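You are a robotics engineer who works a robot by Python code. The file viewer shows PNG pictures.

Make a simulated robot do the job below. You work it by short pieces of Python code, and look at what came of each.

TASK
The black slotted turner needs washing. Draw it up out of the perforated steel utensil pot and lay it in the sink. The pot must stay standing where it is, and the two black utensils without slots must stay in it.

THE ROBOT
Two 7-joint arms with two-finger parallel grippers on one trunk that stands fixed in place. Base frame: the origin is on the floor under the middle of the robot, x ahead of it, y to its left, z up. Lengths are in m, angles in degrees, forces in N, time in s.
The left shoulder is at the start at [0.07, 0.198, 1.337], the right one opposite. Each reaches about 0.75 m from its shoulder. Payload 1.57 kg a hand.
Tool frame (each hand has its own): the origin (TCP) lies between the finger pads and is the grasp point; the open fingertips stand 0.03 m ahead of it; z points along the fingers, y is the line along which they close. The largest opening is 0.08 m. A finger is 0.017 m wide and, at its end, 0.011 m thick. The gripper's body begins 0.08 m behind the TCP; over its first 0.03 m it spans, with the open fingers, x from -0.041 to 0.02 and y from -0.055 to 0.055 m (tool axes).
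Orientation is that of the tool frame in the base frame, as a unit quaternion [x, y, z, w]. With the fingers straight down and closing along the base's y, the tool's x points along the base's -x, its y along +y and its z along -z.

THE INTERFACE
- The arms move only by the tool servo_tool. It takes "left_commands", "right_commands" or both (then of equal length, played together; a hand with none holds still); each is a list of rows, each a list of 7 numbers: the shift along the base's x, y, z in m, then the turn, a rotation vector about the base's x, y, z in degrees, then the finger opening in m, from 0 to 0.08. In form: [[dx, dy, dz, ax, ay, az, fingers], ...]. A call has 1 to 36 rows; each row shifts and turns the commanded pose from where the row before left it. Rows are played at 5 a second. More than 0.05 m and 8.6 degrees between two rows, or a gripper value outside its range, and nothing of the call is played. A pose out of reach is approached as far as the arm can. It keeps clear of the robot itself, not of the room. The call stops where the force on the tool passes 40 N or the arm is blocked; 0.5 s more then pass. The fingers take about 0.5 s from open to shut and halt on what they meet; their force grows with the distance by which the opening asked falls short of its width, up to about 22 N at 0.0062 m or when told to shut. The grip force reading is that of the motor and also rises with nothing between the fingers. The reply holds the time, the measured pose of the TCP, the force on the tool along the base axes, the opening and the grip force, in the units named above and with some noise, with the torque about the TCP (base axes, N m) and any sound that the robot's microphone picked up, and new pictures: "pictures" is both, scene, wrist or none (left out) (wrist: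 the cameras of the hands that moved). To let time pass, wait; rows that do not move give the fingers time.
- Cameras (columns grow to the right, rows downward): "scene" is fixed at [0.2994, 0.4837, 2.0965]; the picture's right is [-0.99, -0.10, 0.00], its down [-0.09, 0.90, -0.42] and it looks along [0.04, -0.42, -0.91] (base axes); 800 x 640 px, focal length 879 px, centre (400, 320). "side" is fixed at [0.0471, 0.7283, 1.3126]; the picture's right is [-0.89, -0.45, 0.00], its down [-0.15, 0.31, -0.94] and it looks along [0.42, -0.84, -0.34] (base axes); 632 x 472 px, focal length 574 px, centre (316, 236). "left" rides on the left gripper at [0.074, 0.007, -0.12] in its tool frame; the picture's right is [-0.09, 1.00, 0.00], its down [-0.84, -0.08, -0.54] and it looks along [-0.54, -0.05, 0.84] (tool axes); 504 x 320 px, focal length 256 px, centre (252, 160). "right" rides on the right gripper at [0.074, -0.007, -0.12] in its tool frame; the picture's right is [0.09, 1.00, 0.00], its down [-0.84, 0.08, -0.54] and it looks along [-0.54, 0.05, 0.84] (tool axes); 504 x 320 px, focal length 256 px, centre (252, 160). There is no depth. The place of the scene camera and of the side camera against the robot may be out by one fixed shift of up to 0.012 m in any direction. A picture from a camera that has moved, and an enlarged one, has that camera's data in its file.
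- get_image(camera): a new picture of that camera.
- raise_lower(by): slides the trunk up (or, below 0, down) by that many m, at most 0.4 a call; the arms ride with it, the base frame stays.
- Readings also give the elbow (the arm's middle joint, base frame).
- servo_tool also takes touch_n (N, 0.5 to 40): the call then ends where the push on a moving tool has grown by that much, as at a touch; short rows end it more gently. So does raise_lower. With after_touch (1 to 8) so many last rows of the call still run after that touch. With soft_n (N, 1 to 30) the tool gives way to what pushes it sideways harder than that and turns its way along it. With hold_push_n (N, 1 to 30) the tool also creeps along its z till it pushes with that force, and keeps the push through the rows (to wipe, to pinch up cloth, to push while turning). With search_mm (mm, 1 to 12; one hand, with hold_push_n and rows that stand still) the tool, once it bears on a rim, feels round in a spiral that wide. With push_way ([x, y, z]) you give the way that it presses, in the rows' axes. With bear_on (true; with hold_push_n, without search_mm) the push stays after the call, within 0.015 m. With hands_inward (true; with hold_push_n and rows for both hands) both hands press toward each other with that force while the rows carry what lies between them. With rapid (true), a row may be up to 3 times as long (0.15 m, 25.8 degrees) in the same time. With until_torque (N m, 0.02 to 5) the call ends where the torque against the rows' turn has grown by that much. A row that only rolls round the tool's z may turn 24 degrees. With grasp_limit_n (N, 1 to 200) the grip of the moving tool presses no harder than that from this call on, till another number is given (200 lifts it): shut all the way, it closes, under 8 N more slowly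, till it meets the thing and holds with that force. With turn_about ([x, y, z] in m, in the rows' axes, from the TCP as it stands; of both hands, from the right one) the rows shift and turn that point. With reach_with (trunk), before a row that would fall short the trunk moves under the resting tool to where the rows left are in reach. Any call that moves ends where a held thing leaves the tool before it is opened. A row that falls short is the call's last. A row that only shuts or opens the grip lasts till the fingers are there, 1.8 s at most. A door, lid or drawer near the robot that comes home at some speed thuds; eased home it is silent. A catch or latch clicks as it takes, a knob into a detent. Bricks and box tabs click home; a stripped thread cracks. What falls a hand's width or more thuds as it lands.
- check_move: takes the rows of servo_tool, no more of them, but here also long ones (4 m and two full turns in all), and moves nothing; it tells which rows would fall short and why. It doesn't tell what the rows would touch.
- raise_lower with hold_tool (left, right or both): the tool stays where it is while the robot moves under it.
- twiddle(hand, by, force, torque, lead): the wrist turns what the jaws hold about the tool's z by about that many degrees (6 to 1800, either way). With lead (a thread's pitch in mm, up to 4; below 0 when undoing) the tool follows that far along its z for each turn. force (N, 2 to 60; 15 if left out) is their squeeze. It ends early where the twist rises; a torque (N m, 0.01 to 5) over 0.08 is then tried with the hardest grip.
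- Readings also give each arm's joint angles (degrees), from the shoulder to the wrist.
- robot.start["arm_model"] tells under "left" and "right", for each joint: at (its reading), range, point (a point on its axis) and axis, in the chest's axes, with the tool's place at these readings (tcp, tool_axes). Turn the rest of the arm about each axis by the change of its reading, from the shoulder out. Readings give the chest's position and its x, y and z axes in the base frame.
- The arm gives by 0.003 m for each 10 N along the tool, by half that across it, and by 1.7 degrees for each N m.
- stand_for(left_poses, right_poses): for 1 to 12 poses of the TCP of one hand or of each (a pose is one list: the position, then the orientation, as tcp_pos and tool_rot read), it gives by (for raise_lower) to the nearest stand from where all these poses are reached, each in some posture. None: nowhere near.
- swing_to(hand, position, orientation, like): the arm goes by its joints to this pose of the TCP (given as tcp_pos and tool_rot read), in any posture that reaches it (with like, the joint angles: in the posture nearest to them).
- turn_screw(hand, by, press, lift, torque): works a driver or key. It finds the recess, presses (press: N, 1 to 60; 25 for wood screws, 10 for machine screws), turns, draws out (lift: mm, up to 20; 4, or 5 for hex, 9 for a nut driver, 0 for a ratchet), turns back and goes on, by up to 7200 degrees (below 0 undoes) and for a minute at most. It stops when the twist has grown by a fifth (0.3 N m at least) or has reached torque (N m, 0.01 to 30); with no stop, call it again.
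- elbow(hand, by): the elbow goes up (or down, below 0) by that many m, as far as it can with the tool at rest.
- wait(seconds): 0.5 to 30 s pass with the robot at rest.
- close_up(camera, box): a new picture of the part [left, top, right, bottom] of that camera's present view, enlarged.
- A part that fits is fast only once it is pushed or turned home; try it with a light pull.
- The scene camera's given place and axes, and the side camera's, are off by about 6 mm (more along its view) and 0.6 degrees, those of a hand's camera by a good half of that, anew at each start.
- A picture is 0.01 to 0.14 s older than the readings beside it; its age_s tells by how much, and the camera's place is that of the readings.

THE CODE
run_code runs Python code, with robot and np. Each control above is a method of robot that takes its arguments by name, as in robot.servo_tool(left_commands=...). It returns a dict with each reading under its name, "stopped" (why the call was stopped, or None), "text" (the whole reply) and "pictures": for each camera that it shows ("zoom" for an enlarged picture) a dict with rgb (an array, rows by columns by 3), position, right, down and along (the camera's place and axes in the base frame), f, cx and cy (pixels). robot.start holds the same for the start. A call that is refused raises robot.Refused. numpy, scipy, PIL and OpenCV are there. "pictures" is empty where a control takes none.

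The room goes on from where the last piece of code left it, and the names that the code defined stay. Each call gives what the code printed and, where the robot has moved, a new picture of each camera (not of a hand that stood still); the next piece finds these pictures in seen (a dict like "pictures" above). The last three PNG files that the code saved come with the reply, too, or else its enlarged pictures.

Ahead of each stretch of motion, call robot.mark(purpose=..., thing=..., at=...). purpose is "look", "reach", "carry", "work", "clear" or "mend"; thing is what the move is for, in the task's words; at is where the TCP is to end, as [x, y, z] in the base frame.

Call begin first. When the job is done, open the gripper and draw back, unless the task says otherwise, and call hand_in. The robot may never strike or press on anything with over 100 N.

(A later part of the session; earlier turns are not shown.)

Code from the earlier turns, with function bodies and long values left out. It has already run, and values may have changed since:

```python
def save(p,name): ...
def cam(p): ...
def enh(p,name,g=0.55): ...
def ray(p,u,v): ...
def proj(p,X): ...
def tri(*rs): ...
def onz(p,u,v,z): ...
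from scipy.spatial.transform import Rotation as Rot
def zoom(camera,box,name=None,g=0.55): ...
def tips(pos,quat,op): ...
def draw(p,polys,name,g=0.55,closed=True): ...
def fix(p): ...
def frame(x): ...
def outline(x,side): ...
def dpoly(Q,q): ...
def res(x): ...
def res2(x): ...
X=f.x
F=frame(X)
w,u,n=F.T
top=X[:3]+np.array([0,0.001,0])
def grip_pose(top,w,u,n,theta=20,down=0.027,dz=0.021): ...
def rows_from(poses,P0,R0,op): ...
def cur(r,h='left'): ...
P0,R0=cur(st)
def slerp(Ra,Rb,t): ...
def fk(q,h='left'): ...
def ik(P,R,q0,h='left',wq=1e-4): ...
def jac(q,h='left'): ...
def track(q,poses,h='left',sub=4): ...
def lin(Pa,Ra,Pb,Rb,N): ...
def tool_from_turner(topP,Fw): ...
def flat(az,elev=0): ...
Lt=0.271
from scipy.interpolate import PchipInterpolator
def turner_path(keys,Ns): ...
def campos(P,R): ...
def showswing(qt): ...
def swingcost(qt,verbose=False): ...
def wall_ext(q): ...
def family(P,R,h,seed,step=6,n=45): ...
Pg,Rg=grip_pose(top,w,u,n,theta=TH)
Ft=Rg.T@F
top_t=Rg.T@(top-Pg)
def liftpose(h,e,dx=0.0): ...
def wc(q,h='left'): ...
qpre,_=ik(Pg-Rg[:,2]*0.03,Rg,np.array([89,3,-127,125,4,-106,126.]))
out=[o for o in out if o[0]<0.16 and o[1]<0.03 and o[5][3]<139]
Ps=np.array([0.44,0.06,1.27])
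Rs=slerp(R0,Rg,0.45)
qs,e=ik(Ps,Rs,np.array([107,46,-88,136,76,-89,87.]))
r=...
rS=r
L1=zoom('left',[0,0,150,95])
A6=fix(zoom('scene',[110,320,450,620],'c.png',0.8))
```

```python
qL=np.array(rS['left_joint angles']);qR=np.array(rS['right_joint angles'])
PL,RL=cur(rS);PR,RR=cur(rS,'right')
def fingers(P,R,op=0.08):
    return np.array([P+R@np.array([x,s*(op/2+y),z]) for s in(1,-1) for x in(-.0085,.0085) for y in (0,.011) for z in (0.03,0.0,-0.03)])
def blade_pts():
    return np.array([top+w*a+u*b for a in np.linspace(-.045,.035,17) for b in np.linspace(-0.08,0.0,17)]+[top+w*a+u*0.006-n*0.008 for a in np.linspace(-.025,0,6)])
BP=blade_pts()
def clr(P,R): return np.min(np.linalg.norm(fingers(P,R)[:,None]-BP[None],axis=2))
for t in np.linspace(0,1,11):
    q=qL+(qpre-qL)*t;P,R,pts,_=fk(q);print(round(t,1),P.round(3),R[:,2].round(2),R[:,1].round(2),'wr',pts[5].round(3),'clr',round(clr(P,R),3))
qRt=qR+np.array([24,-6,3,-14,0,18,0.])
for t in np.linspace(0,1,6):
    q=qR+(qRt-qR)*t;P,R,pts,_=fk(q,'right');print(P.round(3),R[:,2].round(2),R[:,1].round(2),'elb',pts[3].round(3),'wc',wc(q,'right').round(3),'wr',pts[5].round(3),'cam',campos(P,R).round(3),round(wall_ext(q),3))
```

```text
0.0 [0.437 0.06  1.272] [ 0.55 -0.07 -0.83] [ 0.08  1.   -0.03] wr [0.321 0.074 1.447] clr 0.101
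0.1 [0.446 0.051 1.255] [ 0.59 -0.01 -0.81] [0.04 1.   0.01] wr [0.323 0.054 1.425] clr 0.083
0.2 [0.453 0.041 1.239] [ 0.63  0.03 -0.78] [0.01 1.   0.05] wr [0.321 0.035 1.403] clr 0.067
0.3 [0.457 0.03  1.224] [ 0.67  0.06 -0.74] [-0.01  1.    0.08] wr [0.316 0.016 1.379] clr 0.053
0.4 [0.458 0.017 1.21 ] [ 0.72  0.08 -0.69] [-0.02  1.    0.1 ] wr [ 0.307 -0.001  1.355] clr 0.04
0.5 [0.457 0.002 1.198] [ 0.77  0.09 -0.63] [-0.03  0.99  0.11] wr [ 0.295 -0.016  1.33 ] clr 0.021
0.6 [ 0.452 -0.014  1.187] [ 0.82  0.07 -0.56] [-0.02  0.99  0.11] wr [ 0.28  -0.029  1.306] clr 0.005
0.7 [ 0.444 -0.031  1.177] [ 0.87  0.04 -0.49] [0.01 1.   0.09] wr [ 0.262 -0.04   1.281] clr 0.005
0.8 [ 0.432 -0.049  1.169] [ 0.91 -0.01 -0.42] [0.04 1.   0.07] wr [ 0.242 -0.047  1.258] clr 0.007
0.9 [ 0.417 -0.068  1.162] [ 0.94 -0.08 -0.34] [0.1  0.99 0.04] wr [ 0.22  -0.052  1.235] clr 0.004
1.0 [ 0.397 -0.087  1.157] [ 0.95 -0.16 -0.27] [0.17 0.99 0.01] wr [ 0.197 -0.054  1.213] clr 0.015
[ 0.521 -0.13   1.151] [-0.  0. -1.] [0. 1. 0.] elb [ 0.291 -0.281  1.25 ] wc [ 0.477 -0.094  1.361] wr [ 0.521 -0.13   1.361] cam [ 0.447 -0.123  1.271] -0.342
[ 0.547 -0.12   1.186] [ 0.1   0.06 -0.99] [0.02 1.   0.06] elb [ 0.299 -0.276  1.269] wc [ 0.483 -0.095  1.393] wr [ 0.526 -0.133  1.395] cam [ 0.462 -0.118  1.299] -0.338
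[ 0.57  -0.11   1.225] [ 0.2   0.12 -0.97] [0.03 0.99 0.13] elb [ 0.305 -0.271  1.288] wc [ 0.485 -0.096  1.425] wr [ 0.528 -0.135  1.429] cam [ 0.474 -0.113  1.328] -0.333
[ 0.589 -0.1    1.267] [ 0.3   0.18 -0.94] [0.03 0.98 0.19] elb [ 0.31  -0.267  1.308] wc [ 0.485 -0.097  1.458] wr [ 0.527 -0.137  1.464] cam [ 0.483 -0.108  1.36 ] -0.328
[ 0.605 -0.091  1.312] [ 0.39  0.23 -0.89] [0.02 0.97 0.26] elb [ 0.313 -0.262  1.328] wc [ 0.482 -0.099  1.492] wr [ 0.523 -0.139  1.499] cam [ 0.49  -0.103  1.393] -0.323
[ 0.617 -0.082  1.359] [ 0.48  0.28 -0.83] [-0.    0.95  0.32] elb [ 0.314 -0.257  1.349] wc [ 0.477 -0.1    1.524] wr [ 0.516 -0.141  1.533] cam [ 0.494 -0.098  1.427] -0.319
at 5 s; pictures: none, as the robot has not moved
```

```python
def spline(keys,Ns):
    # keys: list of (P,R); smooth path through them
    Rb=keys[0][1];K=np.array([np.r_[P,Rot.from_matrix(R@Rb.T).as_rotvec()] for P,R in keys]);t=np.r_[0,np.cumsum(Ns)]
    I=PchipInterpolator(t,K);return [(k[:3],Rot.from_rotvec(k[3:]).as_matrix()@Rb) for k in I(np.arange(1,t[-1]+1))]
def ease(N): 
    t=np.arange(1,N+1)/N;return t*t*(3-2*t)
def resample(P0,R0,poses,N):
    allp=[(P0,R0)]+poses;out=[]
    for s in ease(N)*len(poses):
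        i=min(int(s),len(poses)-1);f=s-i
        out.append((allp[i][0]*(1-f)+allp[i+1][0]*f,slerp(allp[i][1],allp[i+1][1],f)))
    return out
Ppre=Pg-Rg[:,2]*0.026+u*0.004
app=spline([(PL,RL),(np.array([0.424,-0.02,1.245]),slerp(RL,Rg,0.3)),(np.array([0.406,-0.072,1.205]),slerp(RL,Rg,0.66)),(Ppre,Rg)],[10,10,10])
app=resample(PL,RL,app,20)
o=track(qL,app,sub=2)
RRt=Rot.from_rotvec([0,-30,0],degrees=True).as_matrix()@RR
PRt=np.array([0.605,-0.11,1.39])
rp=spline([(PR,RR),(np.array([0.585,-0.12,1.235]),slerp(RR,RRt,0.4)),(PRt,RRt)],[10,15]);rp=resample(PR,RR,rp,14);rp+=[rp[-1]]*6
oR=track(qR,rp,'right',sub=2)
for (P,R),(q,e),(P2,R2),(q2,e2) in zip(app,o,rp,oR):
    print(P.round(3),round(clr(P,R),3),q.round(0),round(e,4),'|',P2.round(3),q2.round(0),fk(q2,'right')[2][3].round(2),round(wall_ext(q2),3),wc(q2,'right').round(2))
rowsL=rows_from(app,PL,RL,0.08);rowsR=rows_from(rp,PR,RR,0.08)
print(robot.check_move(left_commands=rowsL,right_commands=rowsR)['text'])
rest=[(Pg,Rg),liftpose(0.05,98.5,0.002),liftpose(0.1,97,0.003),liftpose(0.15,95.5,0.003),liftpose(0.2,94.5,0.003)]
rl=rows_from(app+rest,PL,RL,0.08);rr=rows_from(rp+[rp[-1]]*len(rest),PR,RR,0.08)
print(robot.check_move(left_commands=rl,right_commands=rr)['text'])
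```

```text
[0.439 0.057 1.269] 0.096 [103.  45. -84. 136.  74. -90.  87.] 0.0 | [ 0.528 -0.129  1.151] [  65.   23.  -51.   87.   63. -114.   49.] [ 0.29 -0.28  1.25] -0.338 [ 0.48 -0.09  1.36]
[0.438 0.052 1.268] 0.092 [103.  44. -85. 137.  73. -90.  88.] 0.0 | [ 0.536 -0.128  1.159] [  67.   22.  -51.   85.   62. -114.   49.] [ 0.3  -0.27  1.26] -0.335 [ 0.49 -0.09  1.37]
[0.437 0.043 1.266] 0.085 [103.  43. -86. 137.  71. -90.  90.] 0.0 | [ 0.548 -0.127  1.172] [  69.   21.  -52.   82.   62. -113.   47.] [ 0.3  -0.27  1.27] -0.329 [ 0.49 -0.09  1.38]
[0.435 0.032 1.263] 0.077 [103.  40. -87. 137.  68. -90.  92.] 0.0 | [ 0.562 -0.125  1.189] [  72.   20.  -52.   79.   61. -112.   46.] [ 0.31 -0.26  1.28] -0.323 [ 0.5  -0.08  1.39]
[0.433 0.018 1.26 ] 0.068 [103.  38. -88. 137.  65. -91.  95.] 0.0 | [ 0.575 -0.122  1.21 ] [  75.   18.  -52.   76.   60. -111.   45.] [ 0.31 -0.26  1.29] -0.317 [ 0.5  -0.08  1.41]
[0.43  0.004 1.255] 0.06 [102.  35. -91. 138.  61. -91.  98.] 0.0 | [ 0.585 -0.12   1.234] [  78.   17.  -52.   75.   59. -111.   44.] [ 0.31 -0.25  1.3 ] -0.313 [ 0.5  -0.08  1.43]
[ 0.427 -0.01   1.25 ] 0.054 [102.  32. -93. 138.  56. -92. 102.] 0.0 | [ 0.59  -0.118  1.259] [  81.   17.  -52.   75.   58. -110.   44.] [ 0.31 -0.25  1.32] -0.311 [ 0.5  -0.08  1.45]
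[ 0.423 -0.024  1.243] 0.047 [102.  28. -96. 138.  51. -92. 105.] 0.0 | [ 0.596 -0.116  1.285] [  84.   16.  -52.   74.   57. -110.   44.] [ 0.32 -0.25  1.33] -0.308 [ 0.49 -0.07  1.47]
[ 0.419 -0.037  1.235] 0.039 [101.  24. -99. 137.  46. -94. 109.] 0.0 | [ 0.6   -0.114  1.311] [  86.   16.  -52.   73.   56. -110.   44.] [ 0.32 -0.24  1.34] -0.305 [ 0.49 -0.07  1.49]
[ 0.414 -0.051  1.227] 0.033 [ 100.   21. -103.  137.   40.  -95.  112.] 0.0 | [ 0.602 -0.113  1.336] [  89.   15.  -52.   72.   56. -110.   43.] [ 0.32 -0.24  1.35] -0.303 [ 0.48 -0.07  1.51]
[ 0.41  -0.062  1.217] 0.027 [ 100.   17. -107.  136.   34.  -96.  116.] 0.0 | [ 0.604 -0.112  1.357] [  91.   14.  -51.   71.   55. -109.   43.] [ 0.32 -0.24  1.36] -0.3 [ 0.48 -0.07  1.53]
[ 0.407 -0.07   1.207] 0.022 [  99.   14. -111.  134.   29.  -98.  119.] 0.0 | [ 0.605 -0.111  1.374] [  93.   14.  -51.   71.   55. -109.   42.] [ 0.32 -0.24  1.37] -0.298 [ 0.47 -0.07  1.54]
[ 0.405 -0.076  1.198] 0.017 [  98.   11. -115.  133.   25.  -99.  121.] 0.0 | [ 0.605 -0.11   1.386] [  95.   13.  -51.   70.   54. -109.   42.] [ 0.32 -0.24  1.38] -0.297 [ 0.47 -0.07  1.55]
[ 0.403 -0.08   1.19 ] 0.015 [  98.    9. -118.  132.   21. -100.  124.] 0.0 | [ 0.605 -0.11   1.39 ] [  95.   13.  -51.   70.   54. -109.   42.] [ 0.32 -0.23  1.38] -0.296 [ 0.47 -0.07  1.55]
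[ 0.402 -0.084  1.182] 0.013 [  97.    6. -121.  130.   17. -101.  126.] 0.0 | [ 0.605 -0.11   1.39 ] [  95.   13.  -51.   70.   54. -109.   42.] [ 0.32 -0.23  1.38] -0.296 [ 0.47 -0.07  1.55]
[ 0.401 -0.086  1.174] 0.01 [  96.    4. -124.  129.   14. -102.  128.] 0.0 | [ 0.605 -0.11   1.39 ] [  95.   13.  -51.   70.   54. -109.   42.] [ 0.32 -0.23  1.38] -0.296 [ 0.47 -0.07  1.55]
[ 0.4   -0.087  1.168] 0.01 [  96.    3. -126.  127.   12. -103.  129.] 0.0 | [ 0.605 -0.11   1.39 ] [  95.   13.  -51.   70.   54. -109.   42.] [ 0.32 -0.23  1.38] -0.296 [ 0.47 -0.07  1.55]
[ 0.4   -0.088  1.164] 0.011 [  95.    2. -127.  126.   11. -104.  130.] 0.0 | [ 0.605 -0.11   1.39 ] [  95.   13.  -51.   70.   54. -109.   42.] [ 0.32 -0.23  1.38] -0.296 [ 0.47 -0.07  1.55]
[ 0.4   -0.088  1.161] 0.012 [  95.    1. -128.  126.   10. -104.  131.] 0.0 | [ 0.605 -0.11   1.39 ] [  95.   13.  -51.   70.   54. -109.   42.] [ 0.32 -0.23  1.38] -0.296 [ 0.47 -0.07  1.55]
[ 0.4   -0.088  1.16 ] 0.012 [  95.    1. -129.  125.    9. -104.  131.] 0.0 | [ 0.605 -0.11   1.39 ] [  95.   13.  -51.   70.   54. -109.   42.] [ 0.32 -0.23  1.38] -0.296 [ 0.47 -0.07  1.55]
every row is in reach
every row is in reach
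at 5 s; pictures: scene, side
```

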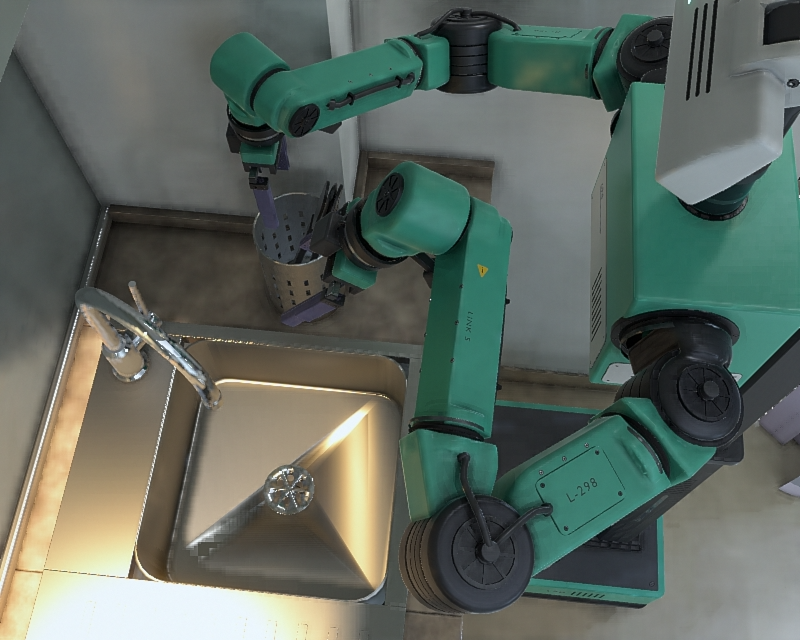

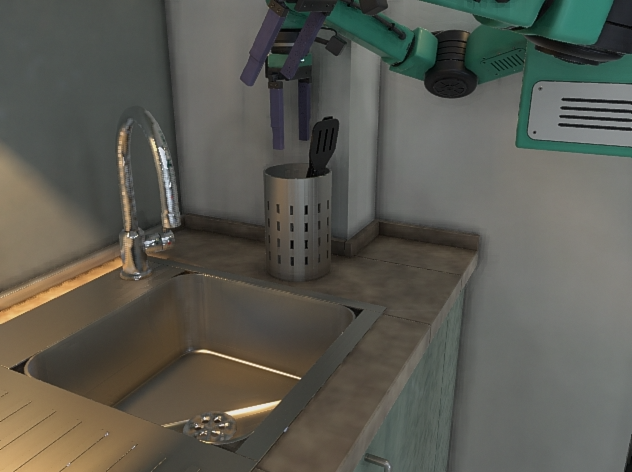

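```python
def circle(c,a,r,N=24):
    a=a/np.linalg.norm(a);b=np.cross(a,[0.3,0.2,1]);b/=np.linalg.norm(b);d=np.cross(a,b)
    return np.array([c+r*(b*np.cos(t)+d*np.sin(t)) for t in np.linspace(0,2*np.pi,N,endpoint=False)])
def armshapes(q,h='left',dP=0):
    P,R,pts,axs=fk(q,h);c=wc(q,h);a=(c-pts[5])/np.linalg.norm(c-pts[5])
    S=[circle(pts[5]+a*0.085,a,0.034),circle(pts[5]+a*0.04,a,0.036),circle(pts[5]-a*0.035,a,0.036),circle(pts[4],axs[4],0.045),circle(pts[6],axs[6],0.038),circle(P-R[:,2]*0.12,R[:,2],0.04)]
    for z in (-0.08,-0.11): S.append(np.array([P+R@np.array([x,y,z]) for x,y in((-.041,-.055),(.02,-.055),(.02,.055),(-.041,.055))]))
    return [s+dP for s in S]
A7=fix(zoom('scene',[270,140,530,450]));draw(A7,armshapes(qL,'left',PL-fk(qL)[0]),'a.png',0.8)
A8=fix(zoom('scene',[190,10,430,200]));draw(A8,armshapes(qR,'right',PR-fk(qR,'right')[0]),'b.png',0.8)
B8=fix(zoom('side',[230,0,400,150]));draw(B8,armshapes(qR,'right',PR-fk(qR,'right')[0]),'c.png',0.7)
```

```text
at 5 s; pictures: a.png, b.png, c.png
```

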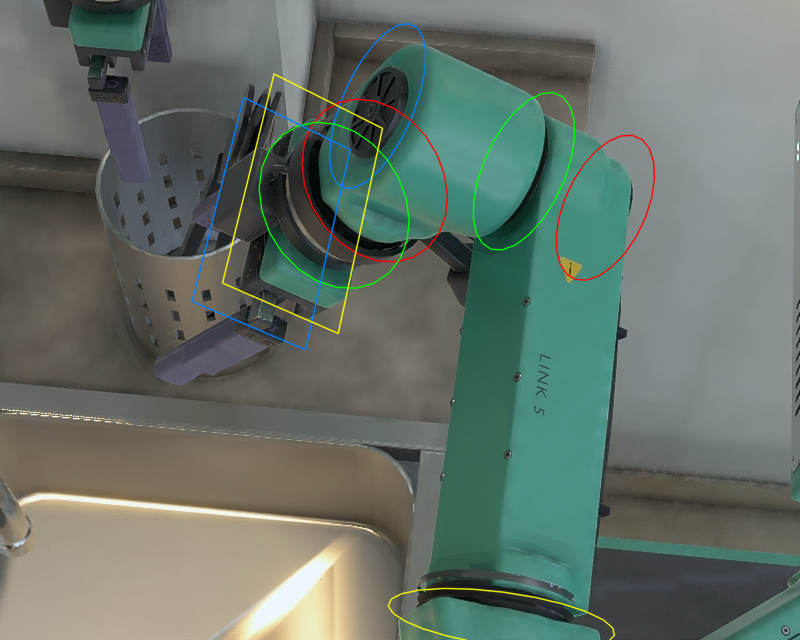

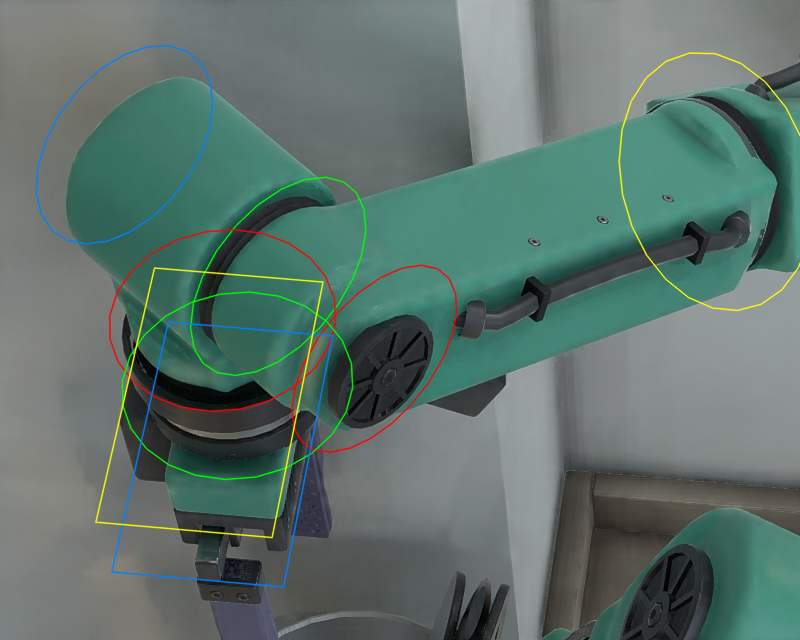

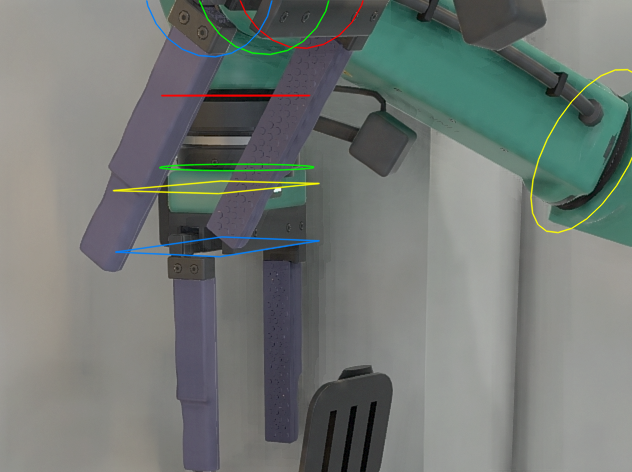

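```python
SC=np.array([0.5065,0.1655]);ZF=0.747;ZR=0.903
def sdf_room(Pts,floor=False):
    Pts=np.atleast_2d(Pts);z=Pts[:,2]
    f=np.clip((z-ZF)/(ZR-ZF),0,1);hx=0.158+0.010*f;hy=0.160+0.013*f;rr=0.045
    d=np.abs(Pts[:,:2]-SC)-np.stack([hx-rr,hy-rr],1)
    s=-(np.linalg.norm(np.maximum(d,0),axis=1)+np.minimum(d.max(1),0)-rr)   # >0 inside the hole
    s=np.maximum(s,0.232-Pts[:,0]); up=z-ZR
    o=np.where((s>0)&(up>0),np.hypot(s,up),np.maximum(s,up))
    return np.minimum(o,z-ZF) if floor else o
def armpts(q):
    P,R,pts,axs=fk(q);S=armshapes(q);c=wc(q)
    S+=[circle(pts[4]+(c-pts[4])*t,axs[4],0.042) for t in (.25,.5,.75,.9)]
    S+=[campos(P,R)+np.array([[a,b,d] for a in(-1,1) for b in(-1,1) for d in(-1,1)])*0.018,fingers(P,R)]
    return S
def setgrip(theta,down=0.027):
    global Pg,Rg,Ft,top_t
    Pg,Rg=grip_pose(top,w,u,n,theta=theta,down=down);Ft=Rg.T@F;top_t=Rg.T@(top-Pg)
for th in (15,20,25):
    setgrip(th)
    for az in (40,46,55):
        Fw=flat(az,0);mid=np.array([*SC,ZF+0.011]);tp=mid+Fw[:,1]*(Lt/2-0.04)
        P,R=tool_from_turner(tp,Fw);end=tp-Fw[:,1]*Lt
        fam=family(P,R,'left',[29,11,-76,56,15,-64,-72])
        print(th,az,P.round(3),'end',end.round(3),sdf_room(end).round(3))
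        for q in fam[::6]:
            print('     ',q.round(0),fk(q)[2][3].round(2),[round(sdf_room(s).min(),3) for s in armpts(q)][0:1],round(min(sdf_room(s).min() for s in armpts(q)),3))
```

```text
15 40 [0.45  0.118 0.778] end [0.641 0.278 0.758] [0.024]
      [  68.    7. -145.   68.   62.  -38.  -45.] [0.29 0.21 1.22] [np.float64(0.029)] 0.022
      [  55.   16. -121.   66.   48.  -50.  -57.] [0.26 0.24 1.19] [np.float64(0.027)] 0.022
      [ 41.  17. -96.  63.  34. -58. -69.] [0.23 0.25 1.15] [np.float64(0.025)] 0.022
      [ 28.  13. -71.  59.  18. -63. -82.] [0.19 0.23 1.12] [np.float64(0.025)] 0.022
      [ 18.   3. -46.  54.  -0. -64. -95.] [0.17 0.19 1.11] [np.float64(0.027)] 0.022
      [  14.  -10.  -22.   50.  -19.  -61. -107.] [0.15 0.15 1.11] [np.float64(0.032)] 0.022
      [  15.  -22.    2.   46.  -39.  -55. -117.] [0.16 0.11 1.12] [np.float64(0.032)] 0.022
15 46 [0.455 0.112 0.778] end [0.628 0.292 0.758] [0.032]
      [  66.    5. -144.   64.   67.  -40.  -45.] [0.29 0.2  1.22] [np.float64(0.029)] 0.028
      [  55.   13. -120.   61.   51.  -51.  -55.] [0.27 0.23 1.18] [np.float64(0.027)] 0.027
      [ 41.  14. -94.  58.  35. -59. -66.] [0.23 0.23 1.15] [np.float64(0.026)] 0.026
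      [ 29.   9. -69.  54.  18. -64. -78.] [0.2  0.21 1.12] [np.float64(0.028)] 0.028
      [ 21.  -1. -45.  49.  -1. -64. -90.] [0.18 0.18 1.11] [np.float64(0.031)] 0.028
      [  17.  -12.  -21.   44.  -22.  -61. -101.] [0.17 0.14 1.11] [np.float64(0.028)] 0.028
      [  19.  -23.    4.   40.  -43.  -55. -108.] [0.17 0.1  1.13] [np.float64(0.027)] 0.027
15 55 [0.464 0.105 0.778] end [0.607 0.309 0.758] [0.017]
      [  66.   -1. -147.   55.   80.  -40.  -44.] [0.29 0.18 1.21] [np.float64(0.034)] 0.023
      [  56.    6. -123.   53.   60.  -51.  -50.] [0.27 0.2  1.18] [np.float64(0.034)] 0.023
      [ 44.   8. -98.  50.  42. -59. -60.] [0.24 0.21 1.15] [np.float64(0.035)] 0.023
      [ 33.   3. -72.  45.  22. -63. -70.] [0.21 0.19 1.13] [np.float64(0.031)] 0.023
      [ 27.  -5. -48.  39.   2. -63. -80.] [0.2  0.16 1.12] [np.float64(0.027)] 0.023
      [ 25. -14. -23.  33. -20. -60. -88.] [0.19 0.13 1.13] [np.float64(0.024)] 0.023
      [ 26. -22.   3.  28. -43. -55. -94.] [0.2  0.11 1.14] [np.float64(0.024)] 0.023
20 40 [0.449 0.117 0.778] end [0.641 0.278 0.758] [0.024]
      [  66.    6. -146.   68.   55.  -42.  -38.] [0.29 0.21 1.22] [np.float64(0.021)] 0.014
      [  54.   15. -122.   66.   41.  -53.  -51.] [0.26 0.24 1.18] [np.float64(0.017)] 0.014
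      [ 39.  16. -97.  62.  26. -60. -64.] [0.22 0.24 1.14] [np.float64(0.014)] 0.014
      [ 26.  12. -72.  58.  10. -63. -77.] [0.19 0.22 1.12] [np.float64(0.012)] 0.012
      [ 16.   2. -47.  54.  -8. -63. -90.] [0.16 0.19 1.1 ] [np.float64(0.011)] 0.011
      [  12.  -10.  -23.   50.  -27.  -58. -102.] [0.14 0.14 1.1 ] [np.float64(0.013)] 0.013
      [  12.  -23.    1.   46.  -47.  -52. -111.] [0.14 0.1  1.12] [np.float64(0.015)] 0.014
20 46 [0.454 0.111 0.778] end [0.628 0.292 0.758] [0.032]
      [  66.    3. -146.   63.   62.  -43.  -37.] [0.29 0.19 1.21] [np.float64(0.021)] 0.021
      [  54.   11. -122.   61.   46.  -54.  -48.] [0.26 0.22 1.18] [np.float64(0.017)] 0.017
      [ 40.  12. -97.  57.  29. -61. -60.] [0.23 0.23 1.14] [np.float64(0.015)] 0.015
      [ 28.   8. -72.  53.  12. -64. -73.] [0.2  0.21 1.12] [np.float64(0.013)] 0.013
      [ 19.  -1. -48.  48.  -8. -63. -85.] [0.17 0.17 1.11] [np.float64(0.013)] 0.013
      [ 16. -12. -23.  43. -28. -59. -95.] [0.16 0.13 1.11] [np.float64(0.013)] 0.013
      [  16.  -23.    2.   39.  -49.  -53. -102.] [0.16 0.1  1.12] [np.float64(0.013)] 0.013
20 55 [0.463 0.104 0.778] end [0.607 0.309 0.758] [0.017]
      [  63.   -3. -146.   54.   72.  -45.  -39.] [0.28 0.17 1.2 ] [np.float64(0.022)] 0.014
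      [  53.    4. -121.   51.   53.  -55.  -46.] [0.26 0.19 1.17] [np.float64(0.021)] 0.014
      [ 41.   5. -96.  47.  34. -62. -56.] [0.23 0.19 1.15] [np.float64(0.018)] 0.014
      [ 31.   0. -71.  41.  14. -64. -67.] [0.21 0.17 1.13] [np.float64(0.015)] 0.014
      [ 25.  -8. -47.  35.  -7. -62. -76.] [0.19 0.15 1.12] [np.float64(0.012)] 0.012
      [ 24. -16. -22.  29. -30. -58. -83.] [0.19 0.12 1.13] [np.float64(0.012)] 0.012
25 40 [0.447 0.116 0.777] end [0.641 0.278 0.758] [0.024]
      [  64.    5. -145.   67.   48.  -47.  -34.] [0.28 0.21 1.21] [np.float64(0.011)] 0.007
      [  51.   13. -121.   64.   34.  -56.  -47.] [0.25 0.23 1.17] [np.float64(0.006)] 0.006
      [ 37.  15. -96.  61.  19. -62. -60.] [0.22 0.24 1.14] [np.float64(0.002)] 0.002
      [ 24.  10. -71.  56.   2. -63. -73.] [0.18 0.22 1.11] [np.float64(-0.001)] -0.001
      [ 14.   0. -47.  52. -16. -61. -86.] [0.15 0.18 1.1 ] [np.float64(-0.002)] -0.002
      [ 10. -12. -23.  48. -36. -55. -96.] [0.14 0.14 1.1 ] [np.float64(-0.002)] -0.002
25 46 [0.453 0.11  0.777] end [0.628 0.292 0.758] [0.032]
      [  63.    2. -145.   62.   55.  -49.  -34.] [0.28 0.19 1.2 ] [np.float64(0.011)] 0.011
      [  51.    9. -120.   59.   39.  -58.  -45.] [0.25 0.22 1.17] [np.float64(0.006)] 0.006
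      [ 37.  10. -95.  55.  22. -63. -57.] [0.22 0.22 1.14] [np.float64(0.002)] 0.002
      [ 26.   5. -71.  50.   3. -64. -69.] [0.19 0.19 1.12] [np.float64(-0.0)] -0.0
      [ 18.  -4. -46.  45. -17. -62. -80.] [0.16 0.16 1.11] [np.float64(-0.002)] -0.002
      [ 14. -14. -22.  40. -38. -56. -89.] [0.15 0.13 1.11] [np.float64(-0.002)] -0.002
25 55 [0.462 0.102 0.777] end [0.607 0.309 0.758] [0.017]
      [  60.   -4. -145.   51.   67.  -50.  -35.] [0.27 0.16 1.19] [np.float64(0.011)] 0.006
      [  50.    2. -121.   48.   47.  -58.  -44.] [0.25 0.18 1.17] [np.float64(0.007)] 0.006
      [ 39.   2. -96.  42.  27. -63. -54.] [0.23 0.18 1.14] [np.float64(0.004)] 0.004
      [ 30.  -3. -71.  36.   6. -64. -63.] [0.2  0.16 1.13] [np.float64(0.001)] 0.001
      [ 25. -11. -46.  30. -16. -61. -71.] [0.19 0.13 1.13] [np.float64(-0.001)] -0.001
      [ 24. -18. -21.  24. -39. -56. -76.] [0.19 0.11 1.13] [np.float64(-0.002)] -0.002
at 5 s; pictures: none, as the robot has not moved
```

```python
setgrip(15)
Ppre=Pg-Rg[:,2]*0.025+u*0.004
app=spline([(PL,RL),(np.array([0.424,-0.02,1.245]),slerp(RL,Rg,0.26)),(np.array([0.406,-0.072,1.203]),slerp(RL,Rg,0.60)),(Ppre,Rg)],[10,10,11])
app=resample(PL,RL,app,20)
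lift=[liftpose(0.05,98.5,0.002),liftpose(0.1,97,0.003),liftpose(0.15,95.5,0.003),liftpose(0.2,94.5,0.003)]
tp0=lift[-1][0]+lift[-1][1]@top_t
FwP=flat(45,0);tpP=np.array([*SC,ZF+0.011])+FwP[:,1]*(Lt/2-0.04)
keys=[[*tp0,170.3,94.5],[0.44,-0.08,1.365,168,72],[0.46,0.02,1.28,145,48],[0.465,0.09,1.15,95,30],[0.45,0.11,1.04,52,18],[0.44,0.10,0.92,45,10],[*tpP,45,0]]
Ns=[3,5,7,6,4,5]
carry,ends=turner_path(keys,Ns)
full=app+[(Pg,Rg)]+lift+carry
o=track(qL,full,sub=2)
def segd(Pts,a,b):
    t=np.clip((Pts-a)@(b-a)/((b-a)@(b-a)),0,1);return np.linalg.norm(Pts-a-t[:,None]*(b-a),axis=1)
qR2=oR[-1][0];PRm,RRm,ptsR,axR=fk(qR2,'right');wcR=wc(qR2,'right')
capsR=[(ptsR[1],ptsR[3],0.05),(ptsR[3],ptsR[4],0.055),(ptsR[4],wcR,0.045),(wcR,ptsR[5],0.045),(ptsR[5],PRm-RRm[:,2]*0.08,0.05),(PRm-RRm[:,2]*0.08,PRm,0.05),(campos(PRm,RRm),ptsR[6],0.022)]
def turnerpts(P,R):
    tp=P+R@top_t;Fw=R@Ft
    return np.array([tp+Fw[:,0]*a-Fw[:,1]*b for b,hw in [(0,.03),(.03,.035),(.055,.035),(.09,.014),(.13,.014),(.17,.014),(.22,.014),(Lt,.014)] for a in (-hw,hw)])
for i,((P,R),(q,e)) in enumerate(zip(full,o)):
    if i<10 and i%3: continue
    AP=np.vstack(armpts(q));TP=turnerpts(P,R);allp=np.vstack([AP,TP]) if i>20 else AP
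    dR=min(segd(allp,a,b).min()-rr for a,b,rr in capsR)
    pot=segd(allp,np.array([0.5,-0.106,0.9]),np.array([0.5,-0.106,1.08])).min()-0.057
    pts=fk(q)[2];own=min(segd(TP,pts[3],wc(q)).min()-0.05,segd(TP,pts[1],pts[3]).min()-0.05)
    print(i,P.round(3),q.round(0),'e',round(e,3),'blade',round(clr(P,R),3),'Rarm',round(dR,3),'chest',round(AP[:,0].min()-0.125,3),'room',round(sdf_room(allp).min(),3),'pot',round(pot,3),'own',round(own,2),'end',TP[-2:].mean(0).round(2))
sel=[full[i] for i in list(range(1,20,2))+list(range(20,25))+list(range(25,len(full)-1,2))+[len(full)-1]]
selR=[rp[i] for i in range(1,20,2)];selR+=[rp[-1]]*(len(sel)-10)
print(robot.check_move(left_commands=rows_from(sel,PL,RL,0.08),right_commands=rows_from(selR,PR,RR,0.08))['text'])
```

```text
0 [0.439 0.057 1.269] [103.  45. -84. 136.  74. -90.  87.] e 0.0 blade 0.096 Rarm 0.129 chest 0.109 room 0.338 pot 0.146 own 0.19 end [0.29 0.06 1.07]
3 [0.435 0.031 1.263] [103.  40. -87. 137.  68. -90.  93.] e 0.0 blade 0.076 Rarm 0.116 chest 0.095 room 0.333 pot 0.129 own 0.19 end [0.3  0.04 1.05]
6 [ 0.426 -0.012  1.249] [102.  31. -94. 138.  54. -92. 103.] e 0.0 blade 0.054 Rarm 0.096 chest 0.072 room 0.319 pot 0.105 own 0.19 end [ 0.32 -0.01  1.02]
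9 [ 0.413 -0.054  1.223] [ 100.   19. -106.  137.   35.  -96.  115.] e 0.0 blade 0.03 Rarm 0.087 chest 0.047 room 0.295 pot 0.084 own 0.18 end [ 0.35 -0.05  0.98]
10 [ 0.409 -0.065  1.213] [  99.   15. -110.  135.   29.  -98.  119.] e 0.0 blade 0.025 Rarm 0.086 chest 0.04 room 0.287 pot 0.077 own 0.18 end [ 0.36 -0.06  0.97]
11 [ 0.406 -0.072  1.203] [  99.   11. -115.  134.   23. -100.  122.] e 0.0 blade 0.019 Rarm 0.085 chest 0.037 room 0.267 pot 0.071 own 0.18 end [ 0.38 -0.07  0.95]
12 [ 0.404 -0.077  1.193] [  98.    8. -119.  132.   18. -102.  125.] e 0.0 blade 0.014 Rarm 0.09 chest 0.035 room 0.247 pot 0.066 own 0.18 end [ 0.39 -0.08  0.94]
13 [ 0.402 -0.081  1.184] [  97.    5. -123.  130.   13. -104.  128.] e 0.0 blade 0.014 Rarm 0.1 chest 0.034 room 0.229 pot 0.061 own 0.17 end [ 0.41 -0.08  0.93]
14 [ 0.401 -0.084  1.175] [  96.    3. -127.  127.   10. -105.  131.] e 0.0 blade 0.011 Rarm 0.111 chest 0.034 room 0.212 pot 0.057 own 0.17 end [ 0.42 -0.09  0.93]
15 [ 0.4   -0.086  1.167] [  95.    0. -130.  125.    7. -107.  133.] e 0.0 blade 0.01 Rarm 0.123 chest 0.035 room 0.198 pot 0.053 own 0.17 end [ 0.44 -0.09  0.92]
16 [ 0.4   -0.087  1.161] [  94.   -2. -133.  123.    4. -108.  134.] e 0.0 blade 0.012 Rarm 0.133 chest 0.034 room 0.186 pot 0.05 own 0.17 end [ 0.45 -0.09  0.91]
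17 [ 0.4   -0.088  1.156] [  93.   -3. -135.  121.    3. -109.  135.] e 0.0 blade 0.013 Rarm 0.14 chest 0.032 room 0.176 pot 0.047 own 0.17 end [ 0.45 -0.1   0.91]
18 [ 0.4   -0.088  1.153] [  92.   -4. -136.  120.    2. -110.  136.] e 0.0 blade 0.013 Rarm 0.144 chest 0.031 room 0.17 pot 0.046 own 0.16 end [ 0.46 -0.1   0.91]
19 [ 0.4   -0.088  1.152] [  92.   -4. -136.  119.    1. -110.  137.] e 0.0 blade 0.013 Rarm 0.146 chest 0.031 room 0.168 pot 0.045 own 0.16 end [ 0.46 -0.1   0.91]
20 [ 0.425 -0.092  1.145] [  93.   -4. -137.  115.    1. -105.  137.] e 0.0 blade 0.007 Rarm 0.154 chest 0.056 room 0.162 pot 0.024 own 0.17 end [ 0.49 -0.1   0.9 ]
21 [ 0.421 -0.091  1.196] [  99.    1. -130.  123.    5. -105.  132.] e 0.0 blade 0.016 Rarm 0.112 chest 0.053 room 0.049 pot -0.03 own 0.17 end [ 0.48 -0.1   0.95]
22 [ 0.419 -0.09   1.246] [ 104.    5. -121.  129.   11. -104.  126.] e 0.0 blade 0.058 Rarm 0.075 chest 0.053 room 0.098 pot -0.023 own 0.17 end [ 0.47 -0.1   1.  ]
23 [ 0.418 -0.09   1.296] [ 108.    9. -112.  132.   19. -103.  120.] e 0.0 blade 0.107 Rarm 0.042 chest 0.051 room 0.147 pot -0.016 own 0.18 end [ 0.46 -0.1   1.05]
24 [ 0.418 -0.09   1.347] [ 112.   12. -103.  132.   27. -102.  113.] e 0.0 blade 0.157 Rarm 0.02 chest 0.048 room 0.197 pot -0.008 own 0.18 end [ 0.46 -0.1   1.1 ]
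25 [ 0.416 -0.087  1.349] [ 111.   14.  -95.  132.   38. -100.  108.] e 0.0 blade 0.155 Rarm 0.016 chest 0.041 room 0.196 pot 0.028 own 0.18 end [ 0.42 -0.09  1.1 ]
26 [ 0.415 -0.082  1.35 ] [110.  16. -89. 132.  47. -99. 103.] e 0.0 blade 0.153 Rarm 0.016 chest 0.041 room 0.199 pot 0.063 own 0.18 end [ 0.39 -0.08  1.1 ]
27 [ 0.415 -0.075  1.351] [109.  18. -84. 131.  56. -97.  99.] e 0.0 blade 0.151 Rarm 0.019 chest 0.046 room 0.204 pot 0.093 own 0.18 end [ 0.36 -0.06  1.11]
28 [ 0.417 -0.061  1.346] [108.  22. -81. 131.  62. -95.  93.] e 0.0 blade 0.145 Rarm 0.028 chest 0.055 room 0.206 pot 0.114 own 0.19 end [ 0.34 -0.04  1.11]
29 [ 0.421 -0.038  1.333] [105.  29. -78. 133.  67. -92.  85.] e 0.0 blade 0.132 Rarm 0.048 chest 0.07 room 0.202 pot 0.133 own 0.19 end [ 0.32 -0.    1.1 ]
30 [ 0.426 -0.01   1.315] [101.  37. -76. 135.  72. -87.  75.] e 0.0 blade 0.118 Rarm 0.076 chest 0.088 room 0.194 pot 0.147 own 0.19 end [0.31 0.04 1.1 ]
31 [0.432 0.016 1.295] [ 98.  45. -75. 135.  77. -83.  63.] e 0.0 blade 0.104 Rarm 0.104 chest 0.107 room 0.184 pot 0.159 own 0.19 end [0.31 0.08 1.09]
32 [0.436 0.037 1.278] [ 96.  49. -74. 134.  81. -81.  52.] e 0.0 blade 0.098 Rarm 0.128 chest 0.112 room 0.176 pot 0.154 own 0.19 end [0.31 0.12 1.08]
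33 [0.439 0.053 1.261] [ 94.  52. -74. 133.  86. -80.  41.] e 0.0 blade 0.095 Rarm 0.149 chest 0.111 room 0.168 pot 0.149 own 0.18 end [0.32 0.16 1.07]
34 [0.442 0.068 1.244] [ 92.  55. -74. 130.  89. -79.  29.] e 0.0 blade 0.098 Rarm 0.168 chest 0.113 room 0.16 pot 0.148 own 0.18 end [0.33 0.19 1.06]
35 [0.446 0.081 1.227] [ 90.  56. -75. 127.  93. -79.  18.] e 0.0 blade 0.106 Rarm 0.187 chest 0.118 room 0.151 pot 0.149 own 0.18 end [0.34 0.23 1.05]
36 [0.45  0.094 1.21 ] [ 89.  56. -75. 124.  95. -80.   6.] e 0.0 blade 0.119 Rarm 0.196 chest 0.124 room 0.142 pot 0.152 own 0.18 end [0.36 0.26 1.04]
37 [0.455 0.104 1.192] [ 87.  55. -76. 120.  96. -81.  -5.] e 0.0 blade 0.135 Rarm 0.202 chest 0.132 room 0.136 pot 0.156 own 0.18 end [0.39 0.29 1.03]
38 [0.459 0.113 1.174] [ 86.  54. -78. 116.  97. -83. -15.] e 0.0 blade 0.151 Rarm 0.203 chest 0.141 room 0.124 pot 0.157 own 0.18 end [0.42 0.31 1.02]
39 [0.462 0.119 1.157] [ 85.  52. -79. 113.  96. -84. -24.] e 0.0 blade 0.163 Rarm 0.205 chest 0.149 room 0.112 pot 0.154 own 0.18 end [0.44 0.32 1.01]
40 [0.466 0.123 1.14 ] [ 84.  50. -81. 110.  95. -85. -33.] e 0.0 blade 0.175 Rarm 0.208 chest 0.157 room 0.103 pot 0.149 own 0.17 end [0.48 0.33 1.01]
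41 [0.468 0.127 1.124] [ 83.  48. -82. 108.  94. -86. -42.] e 0.0 blade 0.174 Rarm 0.211 chest 0.163 room 0.094 pot 0.146 own 0.17 end [0.51 0.34 1.  ]
42 [0.469 0.13  1.108] [ 82.  47. -84. 106.  92. -86. -51.] e 0.0 blade 0.171 Rarm 0.212 chest 0.167 room 0.086 pot 0.144 own 0.17 end [0.54 0.34 0.99]
43 [0.469 0.131 1.092] [ 81.  45. -86. 105.  90. -86. -58.] e 0.0 blade 0.169 Rarm 0.216 chest 0.17 room 0.077 pot 0.143 own 0.18 end [0.57 0.33 0.98]
44 [0.468 0.132 1.073] [ 80.  44. -88. 105.  86. -85. -64.] e 0.0 blade 0.166 Rarm 0.219 chest 0.17 room 0.067 pot 0.138 own 0.18 end [0.6  0.32 0.97]
45 [0.466 0.131 1.053] [ 79.  44. -90. 105.  83. -83. -66.] e 0.0 blade 0.162 Rarm 0.226 chest 0.168 room 0.056 pot 0.126 own 0.18 end [0.61 0.31 0.96]
46 [0.464 0.129 1.028] [ 76.  42. -93. 105.  78. -81. -67.] e 0.0 blade 0.16 Rarm 0.232 chest 0.166 room 0.043 pot 0.115 own 0.18 end [0.62 0.31 0.94]
47 [0.462 0.124 0.998] [ 74.  41. -96. 104.  73. -78. -67.] e 0.0 blade 0.162 Rarm 0.24 chest 0.163 room 0.034 pot 0.107 own 0.18 end [0.62 0.3  0.92]
48 [0.459 0.12  0.967] [ 71.  38. -99. 102.  68. -75. -66.] e 0.0 blade 0.171 Rarm 0.253 chest 0.16 room 0.037 pot 0.101 own 0.18 end [0.63 0.29 0.9 ]
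49 [0.458 0.118 0.936] [  68.   36. -102.   98.   63.  -72.  -65.] e 0.0 blade 0.187 Rarm 0.27 chest 0.158 room 0.034 pot 0.097 own 0.18 end [0.63 0.29 0.87]
50 [0.457 0.116 0.906] [  65.   33. -104.   94.   58.  -68.  -63.] e 0.0 blade 0.208 Rarm 0.289 chest 0.155 room 0.032 pot 0.094 own 0.18 end [0.63 0.29 0.85]
51 [0.456 0.115 0.875] [  62.   29. -106.   88.   54.  -65.  -61.] e 0.0 blade 0.231 Rarm 0.311 chest 0.152 room 0.03 pot 0.092 own 0.18 end [0.63 0.29 0.83]
52 [0.455 0.115 0.843] [  59.   25. -109.   81.   51.  -62.  -60.] e 0.0 blade 0.257 Rarm 0.335 chest 0.148 room 0.028 pot 0.09 own 0.18 end [0.63 0.29 0.81]
53 [0.455 0.114 0.811] [  55.   20. -111.   73.   48.  -58.  -58.] e 0.0 blade 0.285 Rarm 0.361 chest 0.142 room 0.026 pot 0.088 own 0.18 end [0.63 0.29 0.78]
54 [0.454 0.113 0.778] [  51.   14. -113.   61.   46.  -54.  -58.] e 0.0 blade 0.314 Rarm 0.389 chest 0.135 room 0.025 pot 0.089 own 0.18 end [0.63 0.29 0.76]
every row is in reach
at 5 s; pictures: scene, side
```

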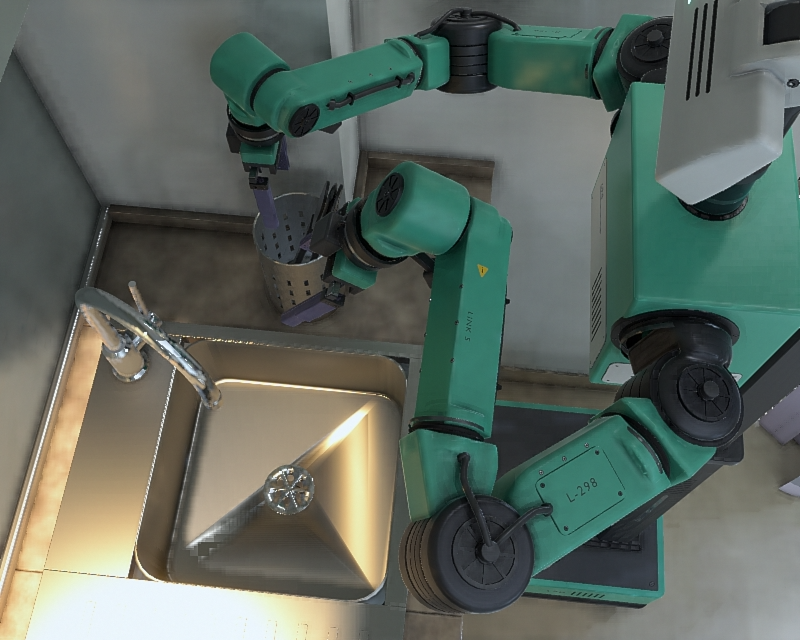

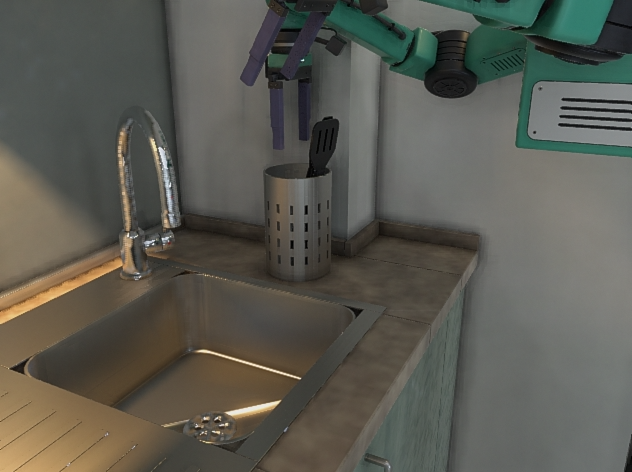

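```python
app=spline([(PL,RL),(np.array([0.423,-0.02,1.245]),slerp(RL,Rg,0.26)),(np.array([0.402,-0.073,1.204]),slerp(RL,Rg,0.60)),(Ppre,Rg)],[10,10,11])
app=resample(PL,RL,app,20)
RRt=Rot.from_rotvec([0,-33,0],degrees=True).as_matrix()@RR;PRt=np.array([0.605,-0.113,1.412])
rp=spline([(PR,RR),(np.array([0.585,-0.12,1.235]),slerp(RR,RRt,0.38)),(PRt,RRt)],[10,16]);rp=resample(PR,RR,rp,17);rp+=[rp[-1]]*3
print([round(clr(*p),3) for p in app])
rowsL=rows_from(app,PL,RL,0.08);rowsR=rows_from(rp,PR,RR,0.08)
ck=robot.check_move(left_commands=rowsL,right_commands=rowsR)['text'];print(ck)
def brief(r):
    print({k:r[k] for k in r if k in('stopped','time','chest position') or k.startswith('left') or k in('right_tcp_pos','right_elbow','right_joint angles','right_contact_force')})
if 'every row' in ck:
    robot.mark(purpose='reach',thing='black slotted turner',at=[float(v) for v in Pg])
    r=robot.servo_tool(left_commands=rowsL,right_commands=rowsR,pictures='none');print(r['text'])
```

```text
[np.float64(0.096), np.float64(0.092), np.float64(0.085), np.float64(0.076), np.float64(0.068), np.float64(0.06), np.float64(0.054), np.float64(0.046), np.float64(0.038), np.float64(0.033), np.float64(0.029), np.float64(0.022), np.float64(0.017), np.float64(0.015), np.float64(0.012), np.float64(0.011), np.float64(0.012), np.float64(0.013), np.float64(0.013), np.float64(0.013)]
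every row is in reach
time: 10.0
left_tcp_pos: [0.4003, -0.0868, 1.152]
left_tool_rot: [0.063, 0.739, -0.053, 0.669]
left_contact_force: [-0.3, -0.6, 0.9]
left_torque: [-0.02, -0.03, -0.01]
left_opening: 0.0798
left_gripper_force: 0.1
left_joint angles: [93.4, -5.0, -136.8, 120.3, 3.0, -110.8, 138.0]
left_elbow: [0.318, 0.1587, 1.335]
right_tcp_pos: [0.6025, -0.1134, 1.4126]
right_tool_rot: [0.0, 0.959, 0.0, 0.283]
right_contact_force: [-0.3, -0.1, 0.1]
right_torque: [0.01, 0.0, 0.02]
right_opening: 0.08
right_gripper_force: 0.1
right_joint angles: [101.6, 18.9, -59.7, 74.1, 63.3, -105.1, 46.2]
right_elbow: [0.3046, -0.2583, 1.4015]
left joints allow a turn about the tool's z of: [80.0, -90.0]
right joints allow a turn about the tool's z of: [130.0, -220.0]
trunk travel left (down, up): [-0.91, 0.03]
chest position: [0.0033, 0.0003, 1.338]
chest axes: [[1.0, 0.0, -0.0027], [0.0, 1.0, 0.0005], [0.0027, -0.0005, 1.0]]
at 10 s; pictures: scene, right, left, side
```

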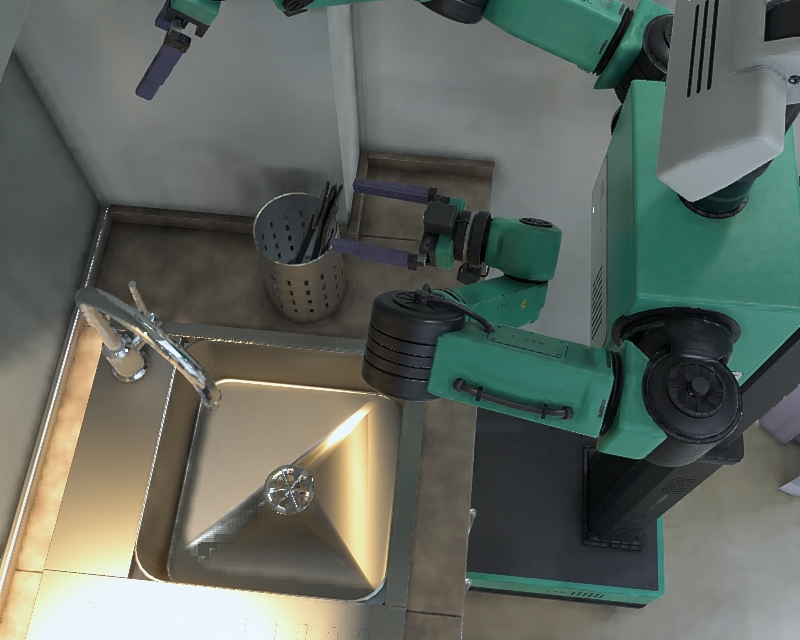

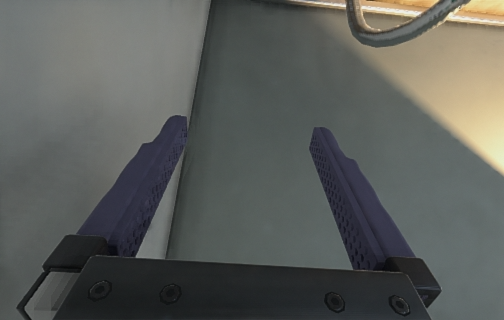

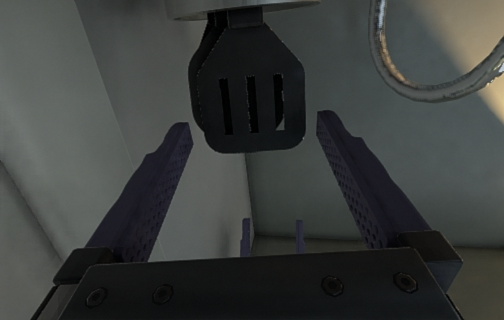

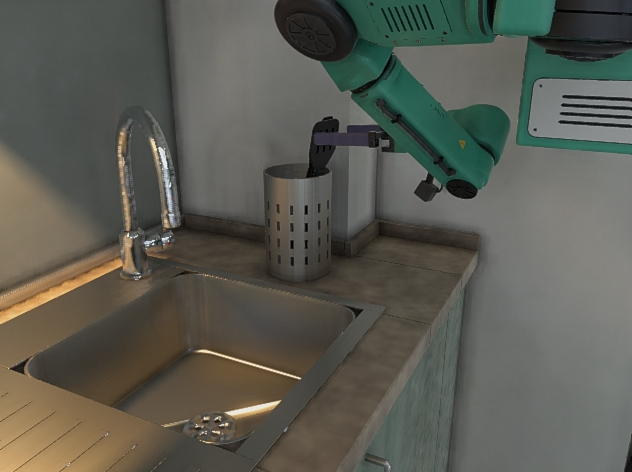

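```python
rP=r;PL,RL=cur(rP)
TL=tips(rP['left_tcp_pos'],rP['left_tool_rot'],0.08)
L2=zoom('left',[150,0,360,165]);print(cam(L2));draw(L2,[outline(X,1),TL[:4],TL[4:]],'a.png',0.45)
A9=fix(zoom('scene',[290,170,400,270]));draw(A9,[TL[:4],TL[4:]],'b.png',0.55);print(cam(A9))
enh(L2,'c.png',0.4)
```

```text
{'position': array([ 0.2758, -0.06  ,  1.091 ]), 'right': array([0.1735, 0.9801, 0.096 ]), 'down': array([-0.4653, -0.0044,  0.8851]), 'along': array([ 0.868 , -0.1983,  0.4553]), 'f': 496.8, 'cx': 246.2, 'cy': 310.3, 'age_s': 0.025}
{'position': array([0.3006, 0.4847, 2.0915]), 'right': array([-0.9947, -0.1032,  0.    ]), 'down': array([-0.0935,  0.901 , -0.4235]), 'along': array([ 0.0437, -0.4213, -0.9059]), 'f': 5626.8, 'cx': 752.0, 'cy': 960.0, 'age_s': 0.021}
at 10 s; pictures: a.png, b.png, c.png
```

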